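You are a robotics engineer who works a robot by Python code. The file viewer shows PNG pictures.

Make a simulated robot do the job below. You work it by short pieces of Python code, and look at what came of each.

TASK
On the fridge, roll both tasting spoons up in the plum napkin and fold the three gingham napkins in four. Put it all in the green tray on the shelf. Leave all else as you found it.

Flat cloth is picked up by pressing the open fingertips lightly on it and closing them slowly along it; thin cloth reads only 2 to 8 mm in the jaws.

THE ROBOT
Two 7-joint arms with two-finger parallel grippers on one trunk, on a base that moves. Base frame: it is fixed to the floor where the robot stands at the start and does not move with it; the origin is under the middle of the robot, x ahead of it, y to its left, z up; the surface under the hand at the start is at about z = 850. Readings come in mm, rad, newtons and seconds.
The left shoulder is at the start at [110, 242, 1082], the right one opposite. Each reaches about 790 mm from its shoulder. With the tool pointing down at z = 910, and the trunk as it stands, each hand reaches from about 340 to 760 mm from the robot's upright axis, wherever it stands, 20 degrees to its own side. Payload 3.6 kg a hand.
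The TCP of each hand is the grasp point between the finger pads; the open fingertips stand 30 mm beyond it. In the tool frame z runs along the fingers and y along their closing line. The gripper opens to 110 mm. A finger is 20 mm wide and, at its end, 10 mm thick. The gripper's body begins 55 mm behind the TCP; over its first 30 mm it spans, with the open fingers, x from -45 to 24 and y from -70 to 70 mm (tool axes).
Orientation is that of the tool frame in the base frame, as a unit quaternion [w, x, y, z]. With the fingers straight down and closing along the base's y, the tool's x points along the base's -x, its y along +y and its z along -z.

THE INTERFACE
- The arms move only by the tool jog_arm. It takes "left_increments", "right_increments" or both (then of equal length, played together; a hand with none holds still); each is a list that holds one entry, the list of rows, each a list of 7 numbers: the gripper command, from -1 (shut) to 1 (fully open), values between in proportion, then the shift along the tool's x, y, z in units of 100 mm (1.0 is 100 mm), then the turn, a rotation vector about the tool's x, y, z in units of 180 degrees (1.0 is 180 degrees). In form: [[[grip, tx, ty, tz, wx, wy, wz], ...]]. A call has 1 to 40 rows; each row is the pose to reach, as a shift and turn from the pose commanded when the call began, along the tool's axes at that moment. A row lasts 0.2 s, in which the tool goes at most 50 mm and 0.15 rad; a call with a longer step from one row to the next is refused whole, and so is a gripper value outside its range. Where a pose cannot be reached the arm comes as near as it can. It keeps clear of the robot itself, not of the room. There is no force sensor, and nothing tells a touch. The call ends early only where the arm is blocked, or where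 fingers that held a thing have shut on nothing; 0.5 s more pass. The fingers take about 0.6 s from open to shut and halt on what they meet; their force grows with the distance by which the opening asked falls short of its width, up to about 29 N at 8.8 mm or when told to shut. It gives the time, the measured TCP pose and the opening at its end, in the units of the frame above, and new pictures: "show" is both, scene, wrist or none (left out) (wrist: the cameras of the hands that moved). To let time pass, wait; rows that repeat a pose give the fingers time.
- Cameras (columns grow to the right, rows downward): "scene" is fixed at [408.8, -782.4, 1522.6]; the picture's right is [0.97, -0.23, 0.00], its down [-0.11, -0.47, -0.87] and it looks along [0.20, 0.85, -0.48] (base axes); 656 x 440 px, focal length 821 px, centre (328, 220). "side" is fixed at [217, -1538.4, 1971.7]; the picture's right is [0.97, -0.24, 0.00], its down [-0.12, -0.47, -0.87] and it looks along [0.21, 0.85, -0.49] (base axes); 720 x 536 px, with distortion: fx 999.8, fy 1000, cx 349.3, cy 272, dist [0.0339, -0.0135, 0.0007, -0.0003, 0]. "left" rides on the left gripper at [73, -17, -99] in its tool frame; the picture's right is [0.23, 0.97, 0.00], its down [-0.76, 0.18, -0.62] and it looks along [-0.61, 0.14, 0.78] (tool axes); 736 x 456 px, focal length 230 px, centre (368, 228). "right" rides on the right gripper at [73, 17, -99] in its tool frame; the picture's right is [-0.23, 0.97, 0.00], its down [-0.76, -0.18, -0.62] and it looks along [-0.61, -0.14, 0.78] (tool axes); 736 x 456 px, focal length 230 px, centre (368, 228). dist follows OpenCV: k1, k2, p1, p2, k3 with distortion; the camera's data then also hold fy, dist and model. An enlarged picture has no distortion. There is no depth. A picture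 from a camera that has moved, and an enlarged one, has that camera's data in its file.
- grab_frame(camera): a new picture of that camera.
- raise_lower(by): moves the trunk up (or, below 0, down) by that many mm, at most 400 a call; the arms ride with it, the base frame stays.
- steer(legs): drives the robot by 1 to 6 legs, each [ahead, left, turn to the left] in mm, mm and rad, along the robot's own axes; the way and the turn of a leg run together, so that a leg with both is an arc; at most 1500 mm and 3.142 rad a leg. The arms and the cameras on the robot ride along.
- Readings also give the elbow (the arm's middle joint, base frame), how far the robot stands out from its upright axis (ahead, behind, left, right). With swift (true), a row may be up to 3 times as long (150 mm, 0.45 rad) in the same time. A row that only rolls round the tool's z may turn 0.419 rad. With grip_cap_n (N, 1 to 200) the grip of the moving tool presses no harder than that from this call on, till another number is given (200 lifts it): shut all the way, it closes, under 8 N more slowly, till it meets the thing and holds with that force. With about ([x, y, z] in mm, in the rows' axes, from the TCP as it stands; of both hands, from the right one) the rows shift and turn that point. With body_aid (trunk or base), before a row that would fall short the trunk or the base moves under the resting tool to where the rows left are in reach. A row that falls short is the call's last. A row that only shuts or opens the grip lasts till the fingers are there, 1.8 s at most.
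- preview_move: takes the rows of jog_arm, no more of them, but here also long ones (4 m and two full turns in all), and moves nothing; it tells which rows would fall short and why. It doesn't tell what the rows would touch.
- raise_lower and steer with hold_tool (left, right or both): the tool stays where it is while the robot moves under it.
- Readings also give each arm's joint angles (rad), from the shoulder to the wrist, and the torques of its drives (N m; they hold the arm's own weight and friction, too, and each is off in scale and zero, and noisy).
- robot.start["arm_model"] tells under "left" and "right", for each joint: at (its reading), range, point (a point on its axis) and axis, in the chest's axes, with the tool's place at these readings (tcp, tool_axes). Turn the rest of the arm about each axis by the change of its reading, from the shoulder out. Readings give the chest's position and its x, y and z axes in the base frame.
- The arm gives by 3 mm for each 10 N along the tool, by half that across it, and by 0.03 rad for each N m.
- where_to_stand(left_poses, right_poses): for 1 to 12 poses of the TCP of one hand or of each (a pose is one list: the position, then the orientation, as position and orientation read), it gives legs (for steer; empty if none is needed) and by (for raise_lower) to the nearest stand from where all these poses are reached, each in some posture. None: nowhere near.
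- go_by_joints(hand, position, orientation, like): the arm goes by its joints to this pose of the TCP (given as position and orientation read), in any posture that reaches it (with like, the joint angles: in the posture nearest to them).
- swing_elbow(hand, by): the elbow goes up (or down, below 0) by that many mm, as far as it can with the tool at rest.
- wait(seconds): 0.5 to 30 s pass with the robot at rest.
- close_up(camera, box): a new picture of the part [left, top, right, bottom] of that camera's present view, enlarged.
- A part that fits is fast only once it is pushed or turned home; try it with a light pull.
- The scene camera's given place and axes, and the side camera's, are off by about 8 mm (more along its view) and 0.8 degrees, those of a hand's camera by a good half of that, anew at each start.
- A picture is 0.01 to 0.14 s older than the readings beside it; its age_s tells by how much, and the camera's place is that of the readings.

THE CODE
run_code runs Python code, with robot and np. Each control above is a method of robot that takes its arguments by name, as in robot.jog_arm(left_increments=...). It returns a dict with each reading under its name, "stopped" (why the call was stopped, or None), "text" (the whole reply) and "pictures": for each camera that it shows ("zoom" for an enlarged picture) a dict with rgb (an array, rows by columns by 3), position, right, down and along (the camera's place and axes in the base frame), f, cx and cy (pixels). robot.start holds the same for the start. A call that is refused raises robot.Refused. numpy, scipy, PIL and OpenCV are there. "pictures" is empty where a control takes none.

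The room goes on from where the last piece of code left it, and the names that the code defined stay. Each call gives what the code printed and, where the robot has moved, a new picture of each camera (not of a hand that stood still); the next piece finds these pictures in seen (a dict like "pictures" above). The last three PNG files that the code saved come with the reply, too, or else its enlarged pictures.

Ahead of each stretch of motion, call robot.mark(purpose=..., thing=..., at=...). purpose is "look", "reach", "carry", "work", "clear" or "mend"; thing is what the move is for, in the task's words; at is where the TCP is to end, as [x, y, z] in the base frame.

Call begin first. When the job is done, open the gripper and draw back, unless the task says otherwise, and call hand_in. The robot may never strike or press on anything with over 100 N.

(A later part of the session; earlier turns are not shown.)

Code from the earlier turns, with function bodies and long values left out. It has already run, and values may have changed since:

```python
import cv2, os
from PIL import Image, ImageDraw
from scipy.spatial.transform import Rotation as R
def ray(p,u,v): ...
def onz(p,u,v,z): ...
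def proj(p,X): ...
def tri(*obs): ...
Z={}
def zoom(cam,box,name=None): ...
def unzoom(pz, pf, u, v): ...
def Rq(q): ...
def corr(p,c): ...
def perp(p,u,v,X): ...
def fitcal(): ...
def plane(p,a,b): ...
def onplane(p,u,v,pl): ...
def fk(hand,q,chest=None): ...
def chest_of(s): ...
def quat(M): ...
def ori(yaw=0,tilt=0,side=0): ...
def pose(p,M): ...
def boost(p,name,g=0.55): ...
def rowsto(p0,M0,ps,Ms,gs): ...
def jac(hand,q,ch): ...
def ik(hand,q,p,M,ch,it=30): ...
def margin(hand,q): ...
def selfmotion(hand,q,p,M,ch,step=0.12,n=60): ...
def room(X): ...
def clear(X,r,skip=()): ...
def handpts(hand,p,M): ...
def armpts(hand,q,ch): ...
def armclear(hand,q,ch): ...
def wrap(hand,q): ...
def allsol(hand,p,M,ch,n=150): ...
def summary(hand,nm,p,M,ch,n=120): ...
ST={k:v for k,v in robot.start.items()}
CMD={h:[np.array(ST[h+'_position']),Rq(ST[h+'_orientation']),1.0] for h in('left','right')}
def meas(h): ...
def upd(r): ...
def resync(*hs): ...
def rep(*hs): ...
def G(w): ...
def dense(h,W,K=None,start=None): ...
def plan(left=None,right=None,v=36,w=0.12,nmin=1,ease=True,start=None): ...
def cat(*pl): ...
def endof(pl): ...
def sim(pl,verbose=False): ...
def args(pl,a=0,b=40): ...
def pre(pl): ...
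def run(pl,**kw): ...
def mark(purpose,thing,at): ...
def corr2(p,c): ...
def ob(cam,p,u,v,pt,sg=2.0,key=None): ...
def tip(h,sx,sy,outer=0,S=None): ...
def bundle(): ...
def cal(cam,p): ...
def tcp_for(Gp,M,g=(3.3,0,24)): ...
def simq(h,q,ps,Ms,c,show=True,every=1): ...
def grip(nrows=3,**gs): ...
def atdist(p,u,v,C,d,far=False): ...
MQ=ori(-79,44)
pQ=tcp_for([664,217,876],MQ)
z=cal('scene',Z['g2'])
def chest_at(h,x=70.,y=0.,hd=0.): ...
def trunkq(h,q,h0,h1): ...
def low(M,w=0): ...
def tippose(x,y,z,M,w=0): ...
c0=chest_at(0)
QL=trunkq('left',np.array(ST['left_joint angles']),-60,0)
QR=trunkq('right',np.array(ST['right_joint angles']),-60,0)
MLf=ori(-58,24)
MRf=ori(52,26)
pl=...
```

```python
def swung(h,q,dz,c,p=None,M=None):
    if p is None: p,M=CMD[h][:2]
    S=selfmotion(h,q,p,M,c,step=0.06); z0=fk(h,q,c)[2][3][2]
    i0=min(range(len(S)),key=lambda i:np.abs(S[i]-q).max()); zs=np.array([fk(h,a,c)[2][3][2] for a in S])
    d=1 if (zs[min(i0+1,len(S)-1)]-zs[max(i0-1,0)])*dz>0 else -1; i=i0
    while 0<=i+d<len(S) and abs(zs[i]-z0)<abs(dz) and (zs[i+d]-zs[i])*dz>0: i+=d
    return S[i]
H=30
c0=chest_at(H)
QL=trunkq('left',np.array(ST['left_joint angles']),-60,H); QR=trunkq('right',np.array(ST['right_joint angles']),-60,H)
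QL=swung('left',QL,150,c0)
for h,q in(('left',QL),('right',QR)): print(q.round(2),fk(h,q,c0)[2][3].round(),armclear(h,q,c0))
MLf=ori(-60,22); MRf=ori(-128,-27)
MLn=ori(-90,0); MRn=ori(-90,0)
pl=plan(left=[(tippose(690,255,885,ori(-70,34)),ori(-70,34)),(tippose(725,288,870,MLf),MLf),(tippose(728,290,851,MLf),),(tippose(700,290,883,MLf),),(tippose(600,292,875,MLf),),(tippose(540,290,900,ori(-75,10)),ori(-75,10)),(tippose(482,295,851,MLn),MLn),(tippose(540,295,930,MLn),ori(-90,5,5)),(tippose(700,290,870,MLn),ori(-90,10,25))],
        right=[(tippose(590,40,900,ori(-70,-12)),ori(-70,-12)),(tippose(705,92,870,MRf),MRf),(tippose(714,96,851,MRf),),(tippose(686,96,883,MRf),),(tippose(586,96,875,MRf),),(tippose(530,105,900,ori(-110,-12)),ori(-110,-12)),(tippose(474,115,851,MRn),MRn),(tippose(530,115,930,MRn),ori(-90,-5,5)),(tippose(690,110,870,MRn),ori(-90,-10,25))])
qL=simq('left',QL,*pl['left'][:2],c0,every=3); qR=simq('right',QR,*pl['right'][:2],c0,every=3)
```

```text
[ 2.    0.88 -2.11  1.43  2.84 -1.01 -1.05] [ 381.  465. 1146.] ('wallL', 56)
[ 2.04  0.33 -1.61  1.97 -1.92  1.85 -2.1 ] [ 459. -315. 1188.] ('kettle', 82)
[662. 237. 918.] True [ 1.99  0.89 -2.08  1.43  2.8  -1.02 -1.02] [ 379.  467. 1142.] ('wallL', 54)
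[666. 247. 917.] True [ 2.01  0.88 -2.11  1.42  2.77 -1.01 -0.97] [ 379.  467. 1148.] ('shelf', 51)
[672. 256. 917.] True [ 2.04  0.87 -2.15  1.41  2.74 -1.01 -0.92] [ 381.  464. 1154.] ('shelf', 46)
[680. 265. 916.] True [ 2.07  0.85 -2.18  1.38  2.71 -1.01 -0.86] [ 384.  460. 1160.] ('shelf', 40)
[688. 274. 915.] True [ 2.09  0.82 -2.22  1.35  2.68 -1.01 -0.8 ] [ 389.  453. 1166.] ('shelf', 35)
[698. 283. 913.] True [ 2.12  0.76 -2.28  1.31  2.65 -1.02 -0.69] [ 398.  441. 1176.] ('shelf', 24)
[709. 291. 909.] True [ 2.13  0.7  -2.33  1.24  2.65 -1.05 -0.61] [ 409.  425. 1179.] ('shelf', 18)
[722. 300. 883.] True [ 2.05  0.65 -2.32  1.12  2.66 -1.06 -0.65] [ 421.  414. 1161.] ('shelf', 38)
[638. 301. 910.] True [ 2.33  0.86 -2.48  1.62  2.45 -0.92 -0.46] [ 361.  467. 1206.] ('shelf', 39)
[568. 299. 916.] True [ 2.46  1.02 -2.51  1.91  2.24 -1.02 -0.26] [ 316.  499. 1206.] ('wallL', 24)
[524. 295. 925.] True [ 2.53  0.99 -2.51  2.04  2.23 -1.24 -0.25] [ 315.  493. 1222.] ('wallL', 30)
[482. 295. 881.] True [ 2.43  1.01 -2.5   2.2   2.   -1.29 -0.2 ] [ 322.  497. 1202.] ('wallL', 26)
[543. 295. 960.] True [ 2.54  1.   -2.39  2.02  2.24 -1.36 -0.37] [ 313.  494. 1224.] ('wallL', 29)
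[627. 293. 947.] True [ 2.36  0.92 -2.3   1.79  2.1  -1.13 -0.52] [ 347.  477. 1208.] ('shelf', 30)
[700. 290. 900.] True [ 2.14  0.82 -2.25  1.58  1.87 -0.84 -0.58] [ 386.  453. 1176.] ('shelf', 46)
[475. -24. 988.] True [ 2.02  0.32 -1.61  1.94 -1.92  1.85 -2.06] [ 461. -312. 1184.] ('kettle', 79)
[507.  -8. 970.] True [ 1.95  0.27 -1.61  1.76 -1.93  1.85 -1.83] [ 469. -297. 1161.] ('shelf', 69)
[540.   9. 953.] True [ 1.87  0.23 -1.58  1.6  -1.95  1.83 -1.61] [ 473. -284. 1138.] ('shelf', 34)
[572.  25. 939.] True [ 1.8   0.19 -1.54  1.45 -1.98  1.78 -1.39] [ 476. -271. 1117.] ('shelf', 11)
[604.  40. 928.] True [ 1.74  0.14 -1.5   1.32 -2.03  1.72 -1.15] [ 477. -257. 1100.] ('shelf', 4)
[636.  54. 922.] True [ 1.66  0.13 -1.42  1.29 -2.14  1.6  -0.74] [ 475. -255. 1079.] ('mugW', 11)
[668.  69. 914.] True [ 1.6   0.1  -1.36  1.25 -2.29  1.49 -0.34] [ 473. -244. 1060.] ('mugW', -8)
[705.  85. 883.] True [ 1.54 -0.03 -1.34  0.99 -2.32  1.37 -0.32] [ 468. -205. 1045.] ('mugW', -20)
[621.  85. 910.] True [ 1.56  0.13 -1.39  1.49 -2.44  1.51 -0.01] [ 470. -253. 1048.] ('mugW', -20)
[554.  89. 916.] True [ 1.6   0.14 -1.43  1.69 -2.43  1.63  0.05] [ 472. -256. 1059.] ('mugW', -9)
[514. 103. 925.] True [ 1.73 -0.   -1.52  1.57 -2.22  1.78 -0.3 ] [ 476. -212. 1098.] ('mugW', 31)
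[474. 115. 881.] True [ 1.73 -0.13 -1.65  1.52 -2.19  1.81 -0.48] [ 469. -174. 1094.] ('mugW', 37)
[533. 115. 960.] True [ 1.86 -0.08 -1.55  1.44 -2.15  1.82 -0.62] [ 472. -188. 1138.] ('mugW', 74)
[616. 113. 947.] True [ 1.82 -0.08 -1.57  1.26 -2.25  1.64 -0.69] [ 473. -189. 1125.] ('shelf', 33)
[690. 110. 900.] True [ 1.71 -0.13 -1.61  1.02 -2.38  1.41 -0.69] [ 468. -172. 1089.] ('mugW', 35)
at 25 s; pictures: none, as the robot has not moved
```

```python
def simsum(h,q,pl,c,marks=()):
    ps,Ms=pl[h][:2]; worst={}; mm=(9,0); bad=0
    for i,(p,M) in enumerate(zip(ps,Ms)):
        q=simq(h,q,[p],[M],c,False)
        if np.linalg.norm(fk(h,q,c)[0]-p)>1: bad+=1
        X,r=armpts(h,q,c)
        for k,d in clear(X,r).items():
            if d<worst.get(k,(999,))[0]: worst[k]=(round(d),i)
        m=margin(h,q)
        if m.min()<mm[0]: mm=(round(m.min(),2),int(m.argmin())+1,i)
    print('  ',h,len(ps),'bad',bad,'margin',mm,{k:v for k,v in worst.items() if v[0]<45},'end q',q.round(2),'elb',fk(h,q,c)[2][3].round())
    return q
for H in (0,30,60):
  c0=chest_at(H)
  QL=trunkq('left',np.array(ST['left_joint angles']),-60,H); QR=trunkq('right',np.array(ST['right_joint angles']),-60,H)
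  QL=swung('left',QL,80,c0); QR=swung('right',QR,60,c0)
  MLf=ori(-60,24); MRf=ori(-125,-27)
  print('H',H)
  p1=plan(left=[(tippose(685,255,880,ori(-72,36)),ori(-72,36)),(tippose(722,286,866,MLf),MLf),(tippose(728,290,851,MLf),)],right=[(tippose(545,75,885,ori(-70,-14)),ori(-70,-14)),(tippose(700,95,880,MRf),MRf),(tippose(714,96,851,MRf),)])
  p2=plan(left=[(tippose(700,290,881,MLf),),(tippose(600,292,875,MLf),)],right=[(tippose(686,96,881,MRf),),(tippose(586,96,875,MRf),)],start=endof(p1))
  p3=plan(left=[(tippose(540,290,900,ori(-75,10)),ori(-75,10)),(tippose(482,295,851,MLn),MLn)],right=[(tippose(530,105,900,ori(-110,-12)),ori(-110,-12)),(tippose(474,115,851,MRn),MRn)],start=endof(p2))
  p4=plan(left=[(tippose(540,295,930,MLn),ori(-90,5,5)),(tippose(700,290,870,MLn),ori(-90,10,25))],right=[(tippose(530,115,930,MRn),ori(-90,-5,5)),(tippose(690,110,870,MRn),ori(-90,-10,25))],start=endof(p3))
  for h,q in(('left',QL),('right',QR)):
    for p in(p1,p2,p3,p4): q=simsum(h,q,p,c0)
```

```text
H 0
   left 23 bad 0 margin (np.float64(0.12), 5, 0) {'shelf': (30, 19), 'wallL': (41, 4)} end q [ 2.14  0.75 -2.24  1.24  2.57 -1.09 -0.56] elb [ 415.  437. 1140.]
   left 6 bad 0 margin (np.float64(0.12), 3, 5) {'shelf': (24, 1), 'wallL': (14, 5)} end q [ 2.5   1.09 -2.44  1.89  2.27 -1.02 -0.25] elb [ 317.  509. 1166.]
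   left 8 bad 0 margin (np.float64(0.05), 3, 4) {'wallL': (16, 0)} end q [ 2.57  1.07 -2.49  2.26  2.09 -1.39 -0.16] elb [ 315.  506. 1178.]
   left 9 bad 0 margin (np.float64(0.1), 3, 0) {'shelf': (26, 6), 'wallL': (17, 0)} end q [ 2.26  0.86 -2.24  1.65  1.89 -0.92 -0.54] elb [ 385.  463. 1159.]
   right 23 bad 0 margin (np.float64(0.42), 2, 22) {'shelf': (28, 19), 'mugW': (27, 22)} end q [ 1.88  0.02 -1.78  1.08 -1.77  1.1  -0.19] elb [ 489. -218. 1093.]
   right 6 bad 0 margin (np.float64(0.44), 2, 0) {'shelf': (30, 1), 'mugW': (38, 0)} end q [ 2.03  0.16 -1.82  1.72 -2.    1.11  0.38] elb [ 485. -265. 1139.]
   right 8 bad 0 margin (np.float64(0.22), 2, 7) {} end q [ 2.12 -0.18 -1.88  1.58 -1.68  1.44 -0.33] elb [ 469. -160. 1162.]
   right 9 bad 0 margin (np.float64(0.24), 2, 0) {'shelf': (27, 6)} end q [ 2.05 -0.15 -1.97  1.12 -1.89  1.17 -0.51] elb [ 476. -168. 1138.]
H 30
   left 23 bad 0 margin (np.float64(0.08), 5, 0) {'shelf': (27, 19)} end q [ 2.02  0.69 -2.25  1.14  2.63 -1.05 -0.65] elb [ 416.  422. 1154.]
   left 6 bad 0 margin (np.float64(0.06), 3, 5) {'shelf': (24, 1), 'wallL': (26, 5)} end q [ 2.4   1.01 -2.51  1.83  2.28 -0.88 -0.35] elb [ 324.  497. 1198.]
   left 8 bad 0 margin (np.float64(0.05), 3, 5) {'wallL': (25, 0)} end q [ 2.43  1.01 -2.5   2.2   1.99 -1.28 -0.2 ] elb [ 322.  497. 1202.]
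   left 9 bad 0 margin (np.float64(0.08), 3, 0) {'shelf': (26, 6), 'wallL': (25, 0)} end q [ 2.14  0.81 -2.26  1.58  1.87 -0.84 -0.58] elb [ 386.  453. 1177.]
   right 23 bad 0 margin (np.float64(0.38), 2, 22) {'shelf': (28, 19), 'mugW': (34, 22)} end q [ 1.76 -0.02 -1.78  0.96 -1.77  1.08 -0.26] elb [ 475. -206. 1100.]
   right 6 bad 0 margin (np.float64(0.41), 2, 0) {'shelf': (30, 1)} end q [ 1.92  0.15 -1.84  1.66 -2.04  1.07  0.36] elb [ 475. -261. 1146.]
   right 8 bad 0 margin (np.float64(0.21), 2, 7) {} end q [ 2.01 -0.19 -1.93  1.52 -1.72  1.41 -0.35] elb [ 460. -157. 1170.]
   right 9 bad 0 margin (np.float64(0.22), 2, 8) {'shelf': (27, 6)} end q [ 1.93 -0.18 -1.99  1.02 -1.91  1.13 -0.54] elb [ 465. -159. 1144.]
H 60
   left 23 bad 0 margin (np.float64(0.07), 5, 0) {'shelf': (26, 19)} end q [ 1.87  0.63 -2.22  1.    2.66 -1.05 -0.72] elb [ 416.  407. 1160.]
   left 6 bad 0 margin (np.float64(0.07), 3, 5) {'shelf': (23, 1), 'wallL': (35, 5)} end q [ 2.26  0.96 -2.5   1.75  2.29 -0.8  -0.43] elb [ 330.  488. 1218.]
   left 8 bad 0 margin (np.float64(0.05), 3, 1) {'wallL': (34, 6)} end q [ 2.28  0.97 -2.49  2.12  1.92 -1.2  -0.23] elb [ 327.  488. 1221.]
   left 9 bad 0 margin (np.float64(0.09), 3, 0) {'shelf': (26, 6), 'wallL': (32, 1)} end q [ 2.01  0.77 -2.24  1.49  1.86 -0.78 -0.63] elb [ 386.  443. 1189.]
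   right 23 bad 0 margin (np.float64(0.32), 2, 22) {'shelf': (28, 19), 'mugW': (44, 22)} end q [ 1.65 -0.08 -1.77  0.81 -1.76  1.05 -0.37] elb [ 457. -188. 1108.]
   right 6 bad 0 margin (np.float64(0.36), 2, 0) {'shelf': (30, 1)} end q [ 1.81  0.14 -1.86  1.59 -2.06  1.03  0.33] elb [ 463. -256. 1155.]
   right 8 bad 0 margin (np.float64(0.2), 2, 7) {} end q [ 1.9  -0.2  -1.97  1.45 -1.74  1.38 -0.38] elb [ 449. -152. 1179.]
   right 9 bad 0 margin (np.float64(0.18), 2, 8) {'shelf': (27, 6)} end q [ 1.8  -0.22 -2.    0.9  -1.9   1.09 -0.59] elb [ 449. -148. 1148.]
at 25 s; pictures: none, as the robot has not moved
```

```python
mark('reach','plum napkin',[722,300,886])
r=robot.raise_lower(by=105,hold_tool='both'); upd(r); rep()
r=robot.swing_elbow(hand='left',by=70); upd(r); rep('left')
r=robot.swing_elbow(hand='right',by=60); upd(r); rep('right')
print(ST['chest axes'],ST['trunk travel left (down, up)'],ST['stands out'])
resync()
W0=50
p1=plan(left=[(tippose(685,255,882,ori(-72,36)),ori(-72,36),G(40)),(tippose(722,286,868,MLf),MLf,G(W0)),(tippose(730,290,856,MLf),)],right=[(tippose(545,75,890,ori(-70,-14)),ori(-70,-14),G(80)),(tippose(700,95,882,MRf),MRf,G(W0)),(tippose(715,96,856,MRf),)])
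pre(p1)
```

```text
left p [660.7 234.5 917.1] err [-0.6 -0.5 -0.5] rot 0.008 w 34.0 q [ 1.46  0.9  -1.32  1.39  2.41 -1.31 -0.72] elb [ 366.  469. 1068.] ('wallL', 52)
right p [469.8 -27.2 989.6] err [ 0.4  0.2 -1.5] rot 0.004 w 109.9 q [ 2.    0.33 -1.63  1.96 -1.94  1.83 -2.1 ] elb [ 457. -315. 1193.] ('kettle', 85)
t 27.2 chest [140.1, 0.2, 1131.8] base [70.3, -1.0, 0.0]
left p [661.3 234.4 917.7] err [ 0.  -0.6  0.1] rot 0.004 w 34.0 q [ 1.86  0.89 -1.94  1.4   2.73 -1.05 -1.  ] elb [ 377.  467. 1135.] ('wallL', 54)
t 28.6 chest [140.5, 0.3, 1131.8] base [70.2, -1.0, 0.0]
right p [469.9 -27.4 989.9] err [ 0.5  0.  -1.2] rot 0.005 w 109.9 q [ 2.22  0.29 -1.86  1.96 -1.67  1.53 -2.04] elb [ 439. -304. 1254.] ('shelf', 119)
t 29.5 chest [139.7, 0.0, 1132.9] base [70.2, -1.0, 0.0]
[[0.9797, 0.0001, -0.2005], [-0.0001, 1.0, -0.0001], [0.2005, 0.0001, 0.9797]] [-245.0, 518.0] [650.0, 300.0, 540.0, 370.0]
sim left 23 rows ok True q [ 1.92  0.68 -2.15  1.07  2.57 -1.09 -0.64] elb [ 415.  420. 1152.] margin 0.13 {'shelf': 26, 'wallL': 54, 'tray': 56}
sim right 23 rows ok True q [ 1.71 -0.04 -1.75  0.9  -1.8   1.08 -0.31] elb [ 468. -199. 1105.] margin 0.36 {'shelf': 26, 'mugW': 39}
preview: every row is in reach
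at 30 s; pictures: scene, side
```

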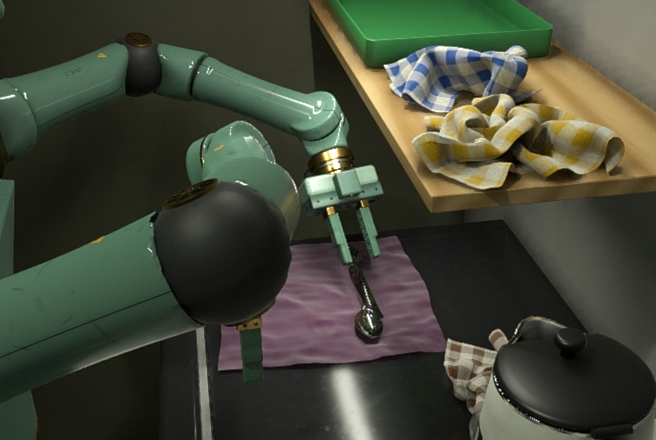

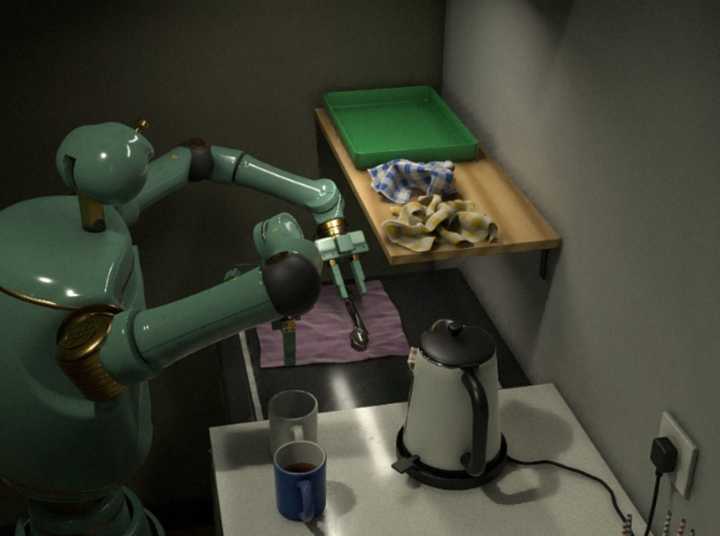

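```python
p1=plan(left=[(tippose(685,255,884,ori(-72,36)),ori(-72,36),G(40)),(tippose(720,286,870,MLf),MLf,G(W0)),(tippose(728,291,856,MLf),)],right=[(tippose(545,75,892,ori(-70,-14)),ori(-70,-14),G(80)),(tippose(698,95,882,MRf),MRf,G(W0)),(tippose(712,97,856,MRf),)])
mark('reach','plum napkin',p1['left'][0][-1])
r=run(p1)
def force(h,S0,S1=None):
    """force on the tool from the change of the drive torques, N in base axes"""
    S1=S1 or ST; J=jac(h,np.array(S1[h+'_joint angles']),chest_of(S1))[3]
    d=np.array(S1[h+'_joint torques'])-np.array(S0[h+'_joint torques'])
    return -np.linalg.lstsq(J[:3].T,d,rcond=None)[0]
boost(zoom('scene',[300,200,500,374],'g2'),'b.png',0.7)
```

```text
left p [721.7 301.6 887.1] err [-0.2  0.  -0.4] rot 0.004 w 48.8 q [ 1.84  0.74 -1.95  1.1   2.41 -1.17 -0.54] elb [ 409.  431. 1134.] ('shelf', 40)
right p [703.8  87.2 889.2] err [-0.4  1.4  1.9] rot 0.008 w 51.2 q [ 1.71 -0.03 -1.74  0.94 -1.82  1.08 -0.28] elb [ 469. -203. 1105.] ('mugW', 39)
t 35.2 chest [140.4, 0.2, 1132.0] base [70.3, -1.0, 0.0]
at 35 s; pictures: scene, right, left, side, b.png
```

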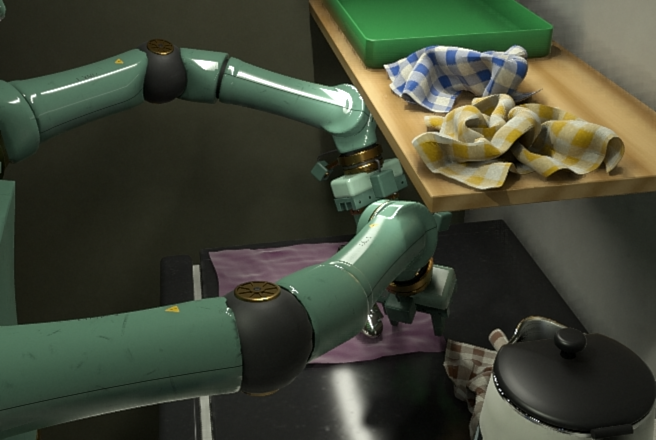

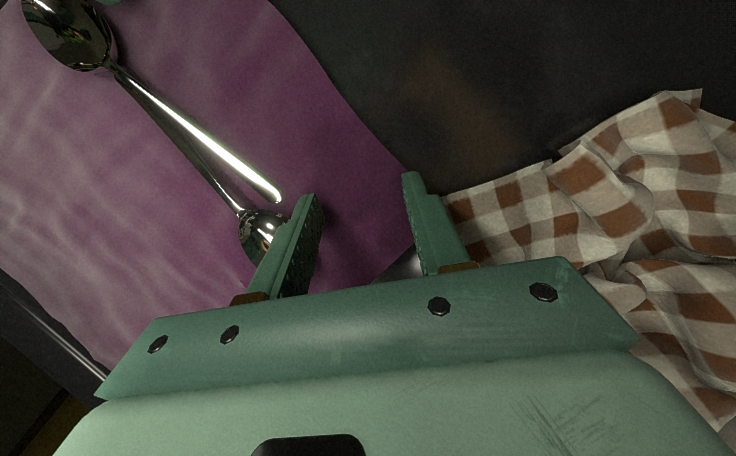

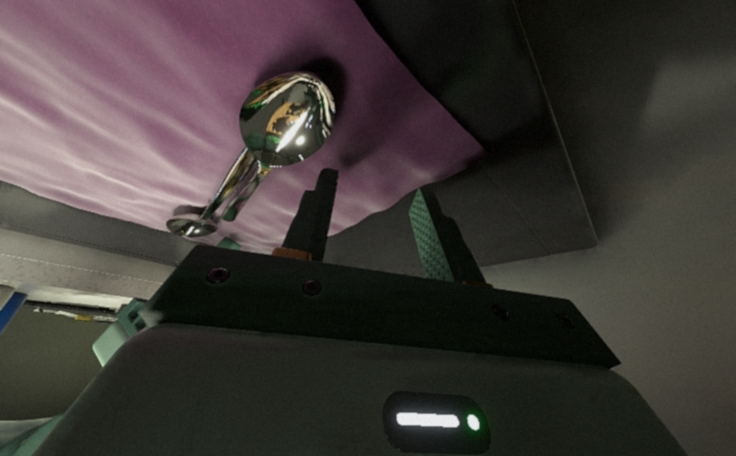

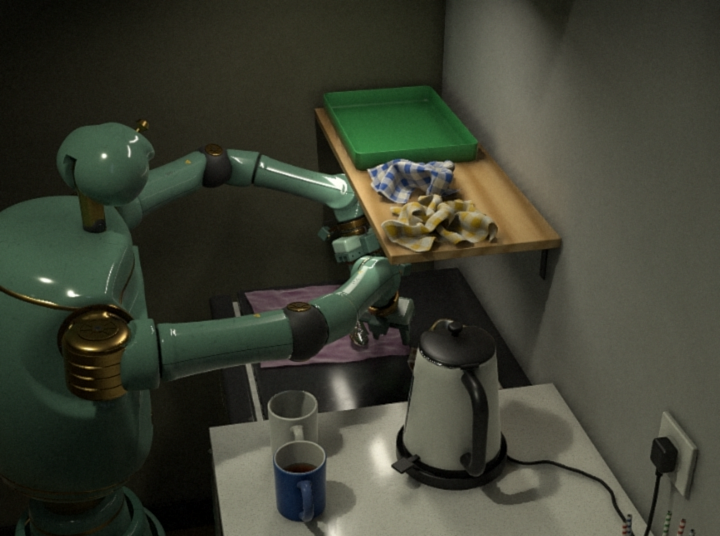

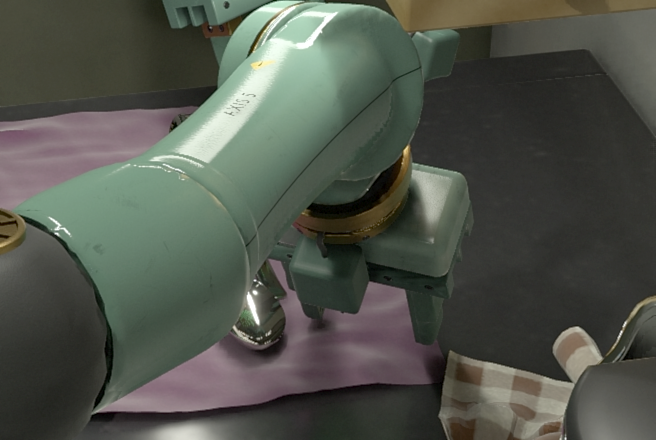

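```python
def foot(h):
    p,M=meas(h); w=ST[h+'_grip_width']
    return np.array([p+M@[sx,sy*(w/2+o),30] for sy in(-1,1) for sx,o in((-10,0),(-10,10),(10,10),(10,0))])
def topview(cam,p,name,x0=400,x1=960,y0=-160,y1=400,z=851,s=1.5,marks=(),g=0.7,grid=50):
    """the picture laid on the plane z: x upward, y to the left"""
    W,Hh=int((y1-y0)*s),int((x1-x0)*s)
    yy,xx=np.meshgrid(y1-(np.arange(W)+.5)/s,x1-(np.arange(Hh)+.5)/s)
    X=np.stack([xx,yy,np.full_like(xx,z)],-1); pc=cal(cam,p); uv=proj(pc,X).astype(np.float32)-0.5
    uv[((X-pc['position'])@pc['along'])<=1]=-10
    im=cv2.remap(p['rgb'],uv[...,0],uv[...,1],cv2.INTER_CUBIC); im=(255*(im/255.)**g).astype(np.uint8).copy()
    for gx in range(int(np.ceil(x0/grid))*grid,int(x1),grid):
        v=int((x1-gx)*s); cv2.putText(im,str(gx),(2,v+4),0,.4,(0,255,255),1)
        for gy in range(int(np.ceil(y0/grid))*grid,int(y1),grid): cv2.drawMarker(im,(int((y1-gy)*s),v),(0,255,255),cv2.MARKER_CROSS,7,1)
    for gy in range(int(np.ceil(y0/grid))*grid,int(y1),grid): cv2.putText(im,str(gy),(int((y1-gy)*s)-12,Hh-4),0,.4,(0,255,255),1)
    for m in marks: cv2.circle(im,(int((y1-m[1])*s),int((x1-m[0])*s)),2,(255,0,0),-1)
    if name: Image.fromarray(im).save(name)
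    return im
a=topview('left',zoom('left',[280,60,560,260]),None,680,800,240,360,s=4,marks=foot('left'),grid=20)
b=topview('right',zoom('right',[250,90,520,290]),None,680,800,30,150,s=4,marks=foot('right'),grid=20)
Image.fromarray(np.hstack([a,b])).save('a.png'); print(foot('left').round(1),foot('right').round(1))
```

```text
[[711.3 271.  863.7]
 [702.7 266.  863.6]
 [693.6 281.8 855.5]
 [702.2 286.8 855.5]
 [753.6 295.4 863.9]
 [762.2 300.4 863.9]
 [753.1 316.2 855.8]
 [744.5 311.2 855.7]] [[685.6 105.9 858. ]
 [677.4 111.6 858. ]
 [687.5 126.2 867.2]
 [695.7 120.5 867.2]
 [727.6  76.7 858. ]
 [735.8  70.9 858. ]
 [746.   85.5 867.2]
 [737.8  91.2 867.2]]
at 35 s; pictures: a.png
```

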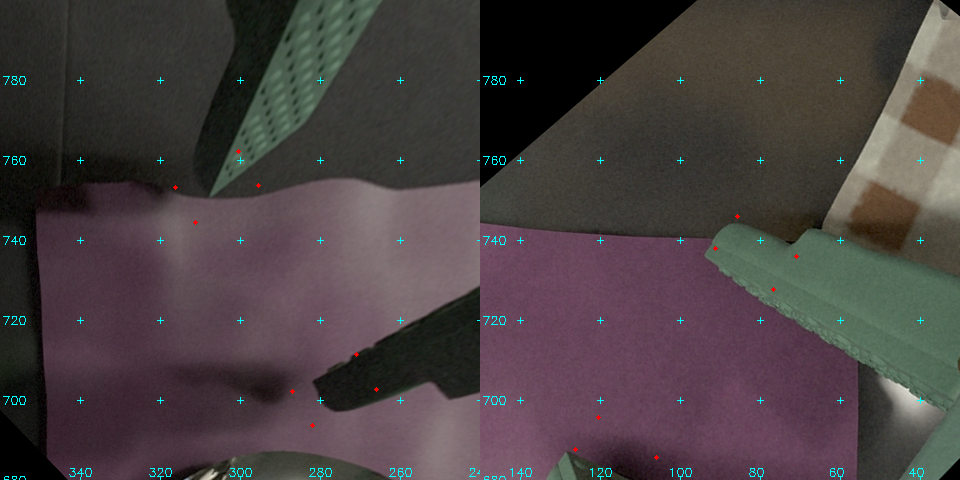

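```python
import copy
def cornerz(h):
    p,M=meas(h); return p[2]+low(M,ST[h+'_grip_width'])
def nudge(n=1,**d):
    pl={h:(np.array([CMD[h][0]+np.array(v,float)*(i+1)/n for i in range(n)]),np.array([CMD[h][1]]*n),np.array([CMD[h][2]]*n)) for h,v in d.items()}
    r=robot.jog_arm(**args(pl)); upd(r)
    for h in pl: CMD[h][0]=pl[h][0][-1]
    return r
def touch(hands,F=4.0,step=2.0,maxn=5,S0=None):
    S0=S0 or dict(ST); act=list(hands)
    for i in range(maxn):
        nudge(**{h:[0,0,-step] for h in act})
        for h in list(act):
            f=force(h,S0); print(h,'cmd corner',round(CMD[h][0][2]+low(CMD[h][1],ST[h+'_grip_width']),1),'meas',round(cornerz(h),1),'F',f.round(1),'dtau',(np.array(ST[h+'_joint torques'])-S0[h+'_joint torques']).round(2))
            if f[2]>F: act.remove(h)
        if not act: break
S0=dict(ST)
nudge(left=[-2,0,-3],right=[-1,0,-4])
for h in('left','right'): print(h,round(cornerz(h),1),force(h,S0).round(1))
touch(['left','right'],S0=S0,maxn=4)
```

```text
left 853.0 [0.5 0.3 0.3]
right 854.3 [-2.8 -3.1  1.8]
left cmd corner 851.0 meas 851.2 F [-0.1  0.1  0.7] dtau [-0.58  0.08  0.16  0.11  0.    0.05 -0.04]
right cmd corner 850.0 meas 852.6 F [-1.7 -2.1  1.1] dtau [-0.11 -0.75  0.01 -0.24 -0.02 -0.06 -0.02]
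left cmd corner 849.0 meas 848.9 F [0.3 0.1 0.4] dtau [-0.42  0.05  0.08  0.11  0.04 -0.04  0.  ]
right cmd corner 848.0 meas 850.2 F [-1.5 -2.3  3.1] dtau [-1.4  -0.78 -0.29 -0.11  0.02  0.13 -0.09]
left cmd corner 847.0 meas 847.3 F [-1.5  1.1  1.4] dtau [-0.39 -0.75  0.    0.07  0.01  0.01  0.  ]
right cmd corner 846.0 meas 850.0 F [-3.3 -3.4  7.8] dtau [-3.57 -0.73 -1.38 -0.41  0.07  0.21 -0.1 ]
left cmd corner 845.0 meas 845.6 F [-2.4  0.9  3.4] dtau [-1.49 -0.68 -0.25 -0.13 -0.09 -0.15 -0.06]
at 38 s; pictures: scene, right, left, side
```

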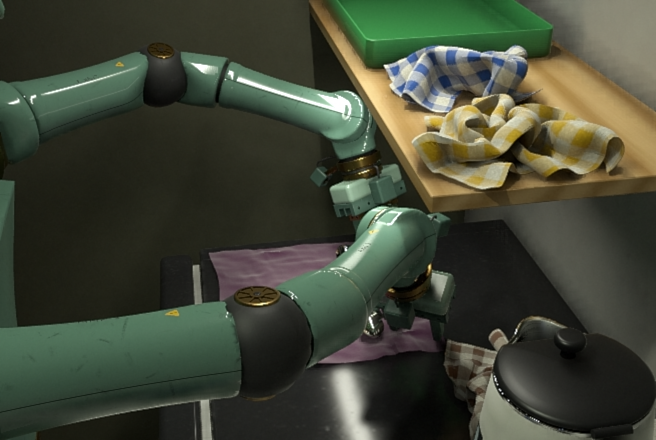

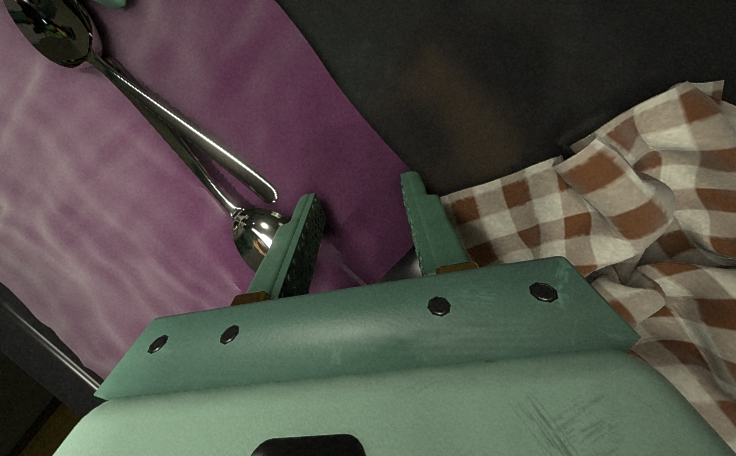

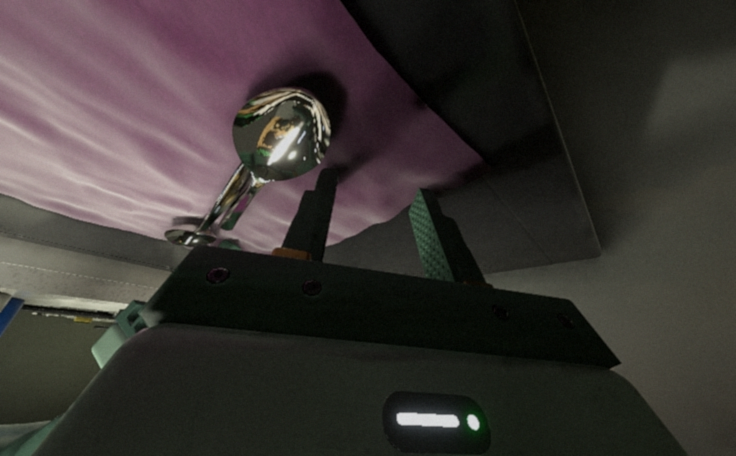

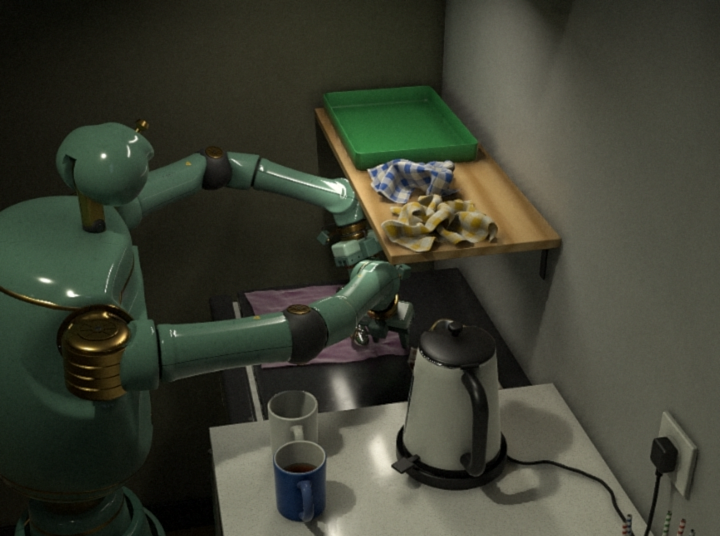

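```python
def pinch(n=7,**shift):
    pl={}
    for h,d in shift.items():
        p,M,g=CMD[h]; t=np.r_[np.linspace(0,1,n+1)[1:],1]
        pl[h]=(p+t[:,None]*np.array(d,float),np.array([M]*len(t)),g+(-1-g)*t)
    return run(pl)
mark('work','plum napkin',CMD['left'][0])
r=pinch(left=[-11,-6,-0.7],right=[-10,7,0])
for h in('left','right'): print(h,round(cornerz(h),1),force(h,S0).round(1))
boost(zoom('left',[260,60,560,260]),'a.png',0.6); boost(zoom('right',[220,90,520,290]),'b.png',0.6)
```

```text
left p [709.5 296.2 877.1] err [0.6 0.6 1.3] rot 0.006 w 1.7 q [ 1.85  0.76 -2.    1.18  2.39 -1.1  -0.52] elb [ 403.  438. 1135.] ('shelf', 51)
right p [692.8  93.8 881.4] err [-0.4  1.   4.1] rot 0.012 w 2.0 q [ 1.71 -0.03 -1.75  0.99 -1.86  1.06 -0.21] elb [ 469. -204. 1102.] ('mugW', 36)
t 40.2 chest [139.9, -0.2, 1131.4] base [70.3, -1.0, 0.0]
left 845.6 [0.7 0.6 3.8]
right 850.1 [ 1.  -1.2  6.5]
at 40 s; pictures: scene, right, left, side, a.png, b.png
```

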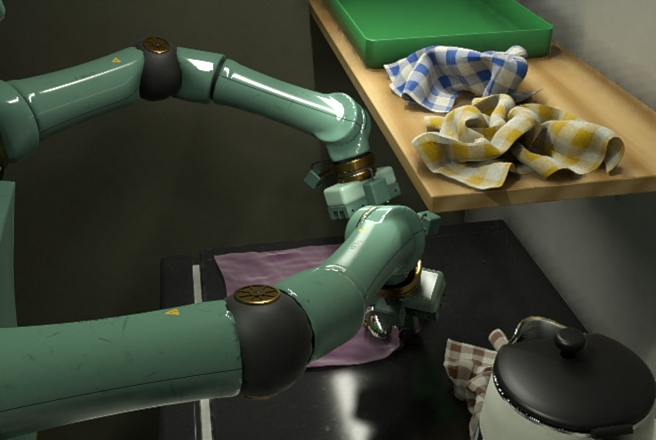

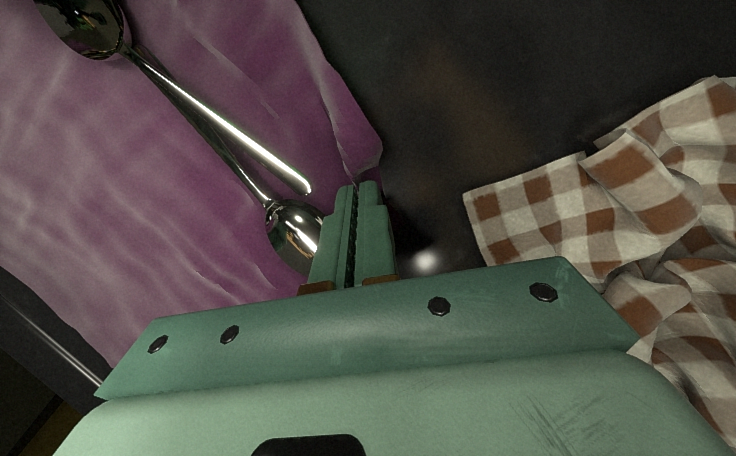

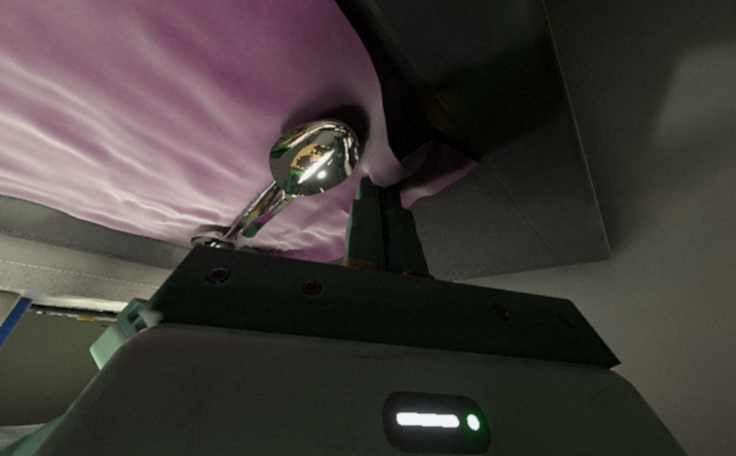

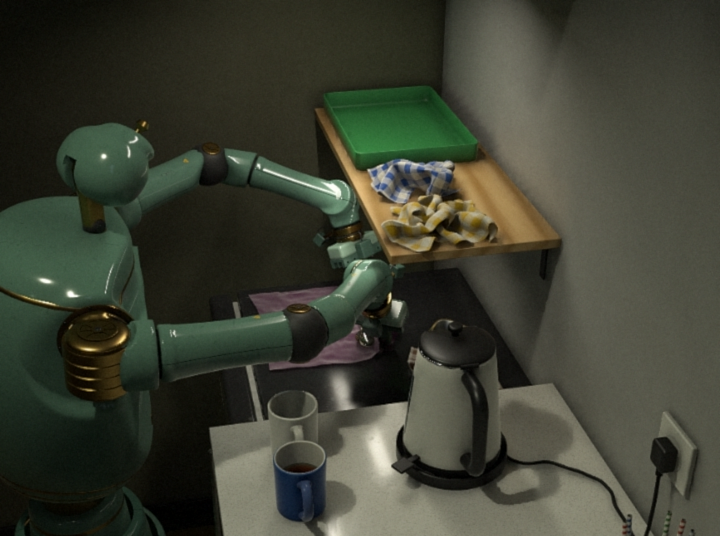

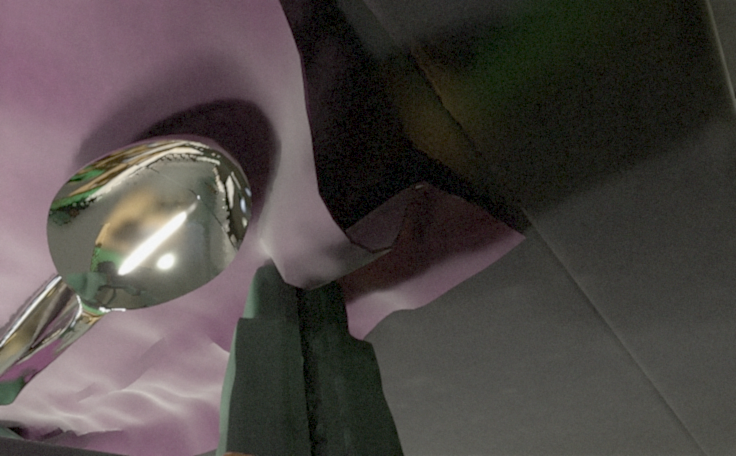

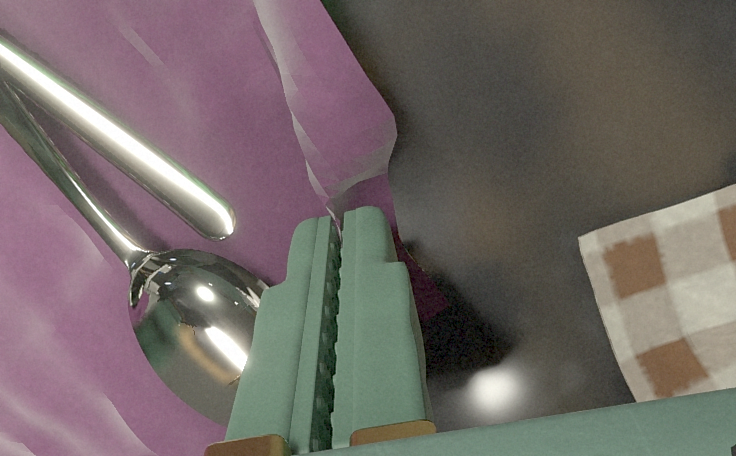

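```python
def tipnow(h):
    p,M=CMD[h][:2]; return p+M@[0,0,30]
print(tipnow('left'),tipnow('right'))
pl=plan(left=[(tippose(706,286,872,MLf),),(tippose(675,288,882,MLf),),(tippose(628,291,878,MLf),)],right=[(tippose(692,104,872,MRf),),(tippose(661,106,882,MRf),),(tippose(614,109,878,MRf),)],v=16)
mark('work','plum napkin',pl['left'][0][-1])
if pre(pl): r=run(pl)
boost(zoom('scene',[200,200,480,388],'g2'),'a.png',0.7)
```

```text
[715.    285.    848.367] [701.   104.   850.54]
sim left 9 rows ok True q [ 2.05  1.04 -2.1   1.67  2.21 -1.06 -0.29] elb [ 337.  497. 1164.] margin 0.47 {'shelf': 25, 'wallL': 26, 'tray': 54}
sim right 9 rows ok True q [ 1.82  0.1  -1.79  1.48 -2.02  1.09  0.21] elb [ 472. -243. 1137.] margin 0.37 {'shelf': 33, 'mugW': 39}
preview: every row is in reach
left p [622.1 301.3 909.7] err [ 0.2 -0.3  0.2] rot 0.004 w 1.7 q [ 2.04  1.04 -2.08  1.68  2.19 -1.06 -0.27] elb [ 336.  498. 1163.] ('wallL', 24)
right p [606.   98.9 911.4] err [-0.2  1.1  2.1] rot 0.005 w 2.0 q [ 1.82  0.1  -1.79  1.48 -2.03  1.1   0.22] elb [ 472. -244. 1139.] ('shelf', 67)
t 42.7 chest [140.0, 0.4, 1132.9] base [70.3, -1.0, 0.0]
at 43 s; pictures: scene, right, left, side, a.png
```

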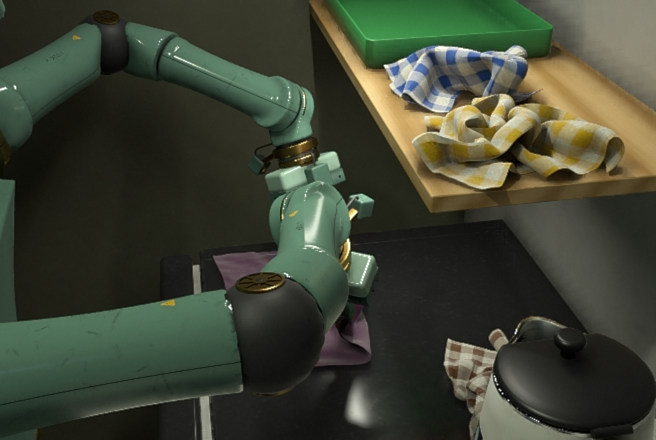

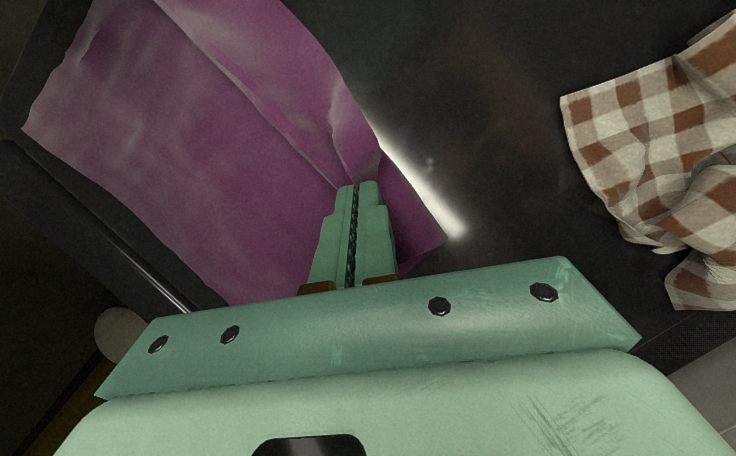

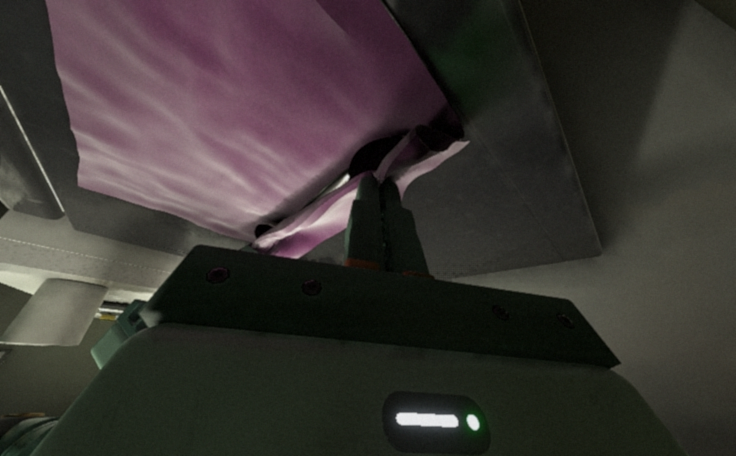

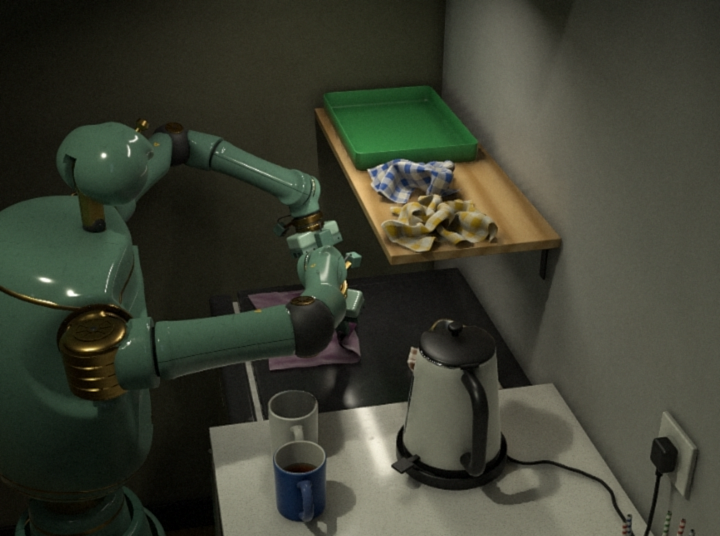

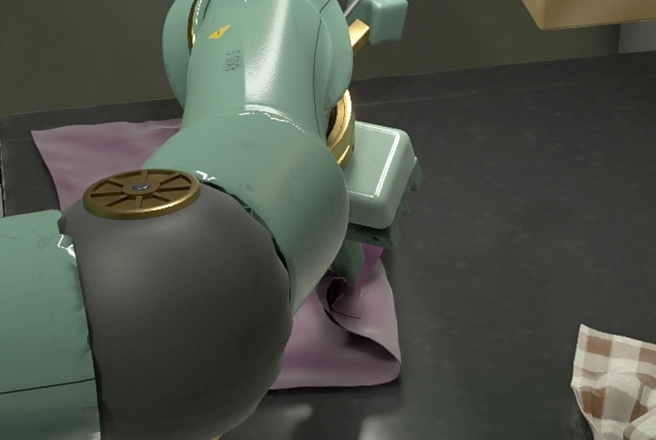

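```python
boost(zoom('left',[220,90,500,270],'g'),'a.png',0.55)
topview('right',seen['right'],'b.png',420,720,0,380,z=855,s=2,marks=[tipnow('left'),tipnow('right')])
boost(zoom('side',[290,300,400,382],'g2'),'c.png',0.6)
```

```text
at 43 s; pictures: a.png, b.png, c.png
```

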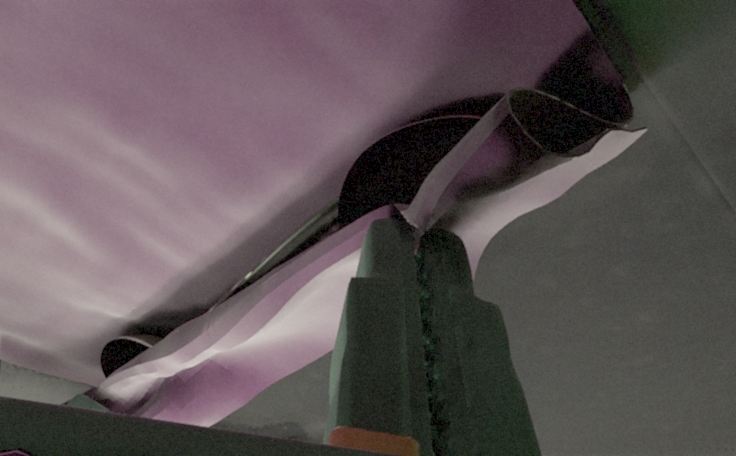

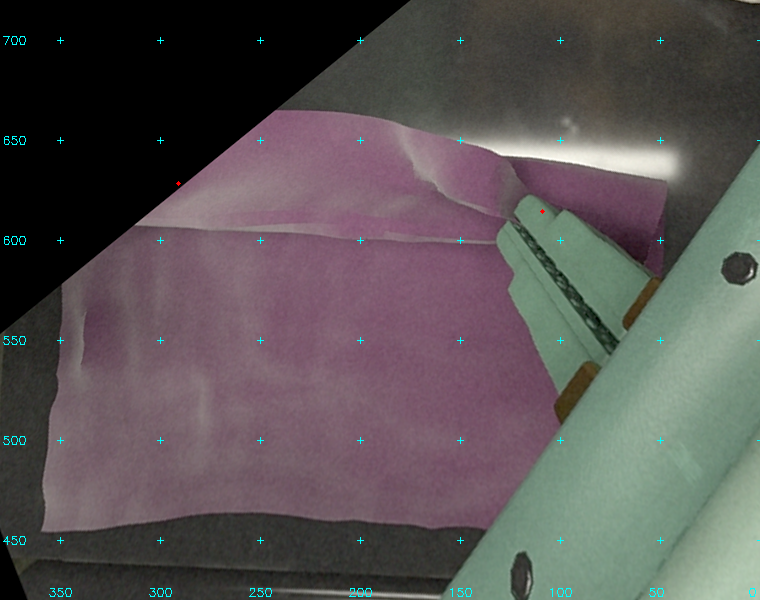

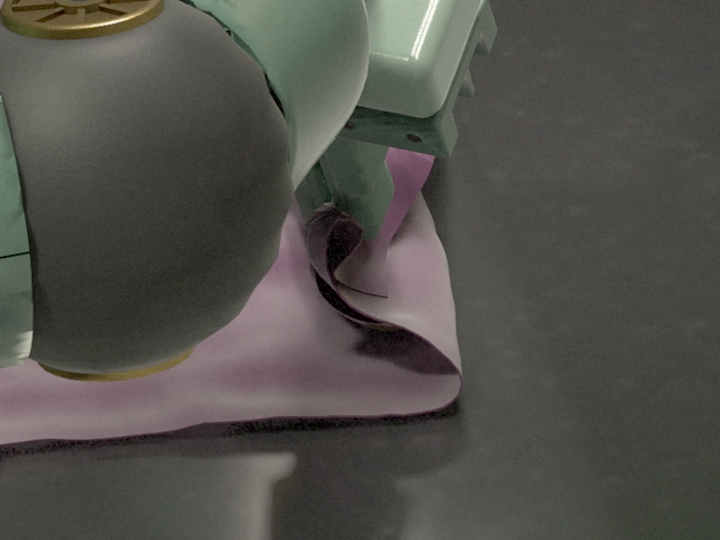

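```python
z=cal('left',Z['g'])
for nm,u,v in[('B near',345,170),('B near2',400,125),('B neck',338,210),('B tip',490,115),('A bowl',101,355),('A bowl2',120,338),('handle',245,275),('fold left',634,100),('sheet edge',575,0)]: print(nm,onz(z,u,v,847).round(),onz(z,u,v,855).round())
z=cal('side',Z['g2']); print(onz(z,461,388,856),onz(z,430,412,849),onz(z,10,441,849))
print(tipnow('left'),tipnow('right'))
```

```text
B near [618. 273. 847.] [613. 280. 855.]
B near2 [618. 296. 847.] [614. 301. 855.]
B neck [627. 258. 847.] [622. 266. 855.]
B tip [632. 314. 847.] [626. 319. 855.]
A bowl [610.  83. 847.] [606. 102. 855.]
A bowl2 [610. 110. 847.] [606. 128. 855.]
handle [625. 203. 847.] [620. 215. 855.]
fold left [652. 341. 847.] [645. 344. 855.]
sheet edge [621. 345. 847.] [617. 347. 855.]
[635.356  43.693 856.   ] [625.698  43.56  849.   ] [500.149  59.746 849.   ]
[628.    291.    882.067] [614.   109.   882.54]
at 43 s; pictures: none, as the robot has not moved
```

```python
MLm=ori(-75,10); MRm=ori(-108,-12)
pl=plan(left=[(tippose(612,292,869,MLf),)],right=[(tippose(598,110,870,MRf),)],v=12)
pl=cat(pl,plan(left=[(tippose(609,292,869,MLf),None,G(20))],right=[(tippose(595,110,870,MRf),None,G(20))],start=endof(pl),nmin=3,ease=False))
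mark('work','plum napkin',pl['left'][0][-1]); r=run(pl)
pl=plan(left=[(tippose(578,292,868,MLf),None,G(24)),(tippose(525,294,900,MLm),MLm,G(44))],right=[(tippose(564,110,869,MRf),None,G(24)),(tippose(517,112,900,MRm),MRm,G(44))],v=24)
mark('clear','plum napkin',pl['left'][0][-1])
if pre(pl): r=run(pl)
boost(zoom('scene',[200,200,480,388],'g2'),'a.png',0.7)
```

```text
left p [602.9 302.3 900.3] err [ 0.  -0.3 -0.2] rot 0.004 w 19.5 q [ 2.04  1.09 -2.1   1.76  2.13 -1.04 -0.24] elb [ 323.  507. 1159.] ('wallL', 16)
right p [586.9  99.5 903.2] err [-0.3  0.7  1.9] rot 0.003 w 20.1 q [ 1.83  0.1  -1.82  1.56 -2.07  1.08  0.31] elb [ 472. -246. 1140.] ('mugW', 72)
t 45.1 chest [140.1, 0.3, 1132.5] base [70.3, -1.0, 0.0]
sim left 7 rows ok True q [ 2.23  1.15 -2.16  2.03  2.16 -1.41 -0.12] elb [ 302.  516. 1181.] margin 0.41 {'wallL': -1}
sim right 7 rows ok True q [ 1.98 -0.01 -1.83  1.58 -1.8   1.31 -0.06] elb [ 466. -211. 1184.] margin 0.39 {}
preview: every row is in reach
left p [523.3 298.8 931.2] err [-0.4 -0.2 -0.1] rot 0.008 w 42.6 q [ 2.25  1.14 -2.17  2.04  2.15 -1.4  -0.11] elb [ 300.  516. 1182.] ('wallL', 8)
right p [514.5 106.5 933.5] err [-0.6  0.4  2.1] rot 0.008 w 45.2 q [ 1.97 -0.   -1.82  1.59 -1.81  1.32 -0.06] elb [ 466. -212. 1184.] ('shelf', 97)
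t 47.2 chest [139.9, 0.4, 1132.3] base [70.2, -1.0, 0.0]
at 47 s; pictures: scene, right, left, side, a.png
```

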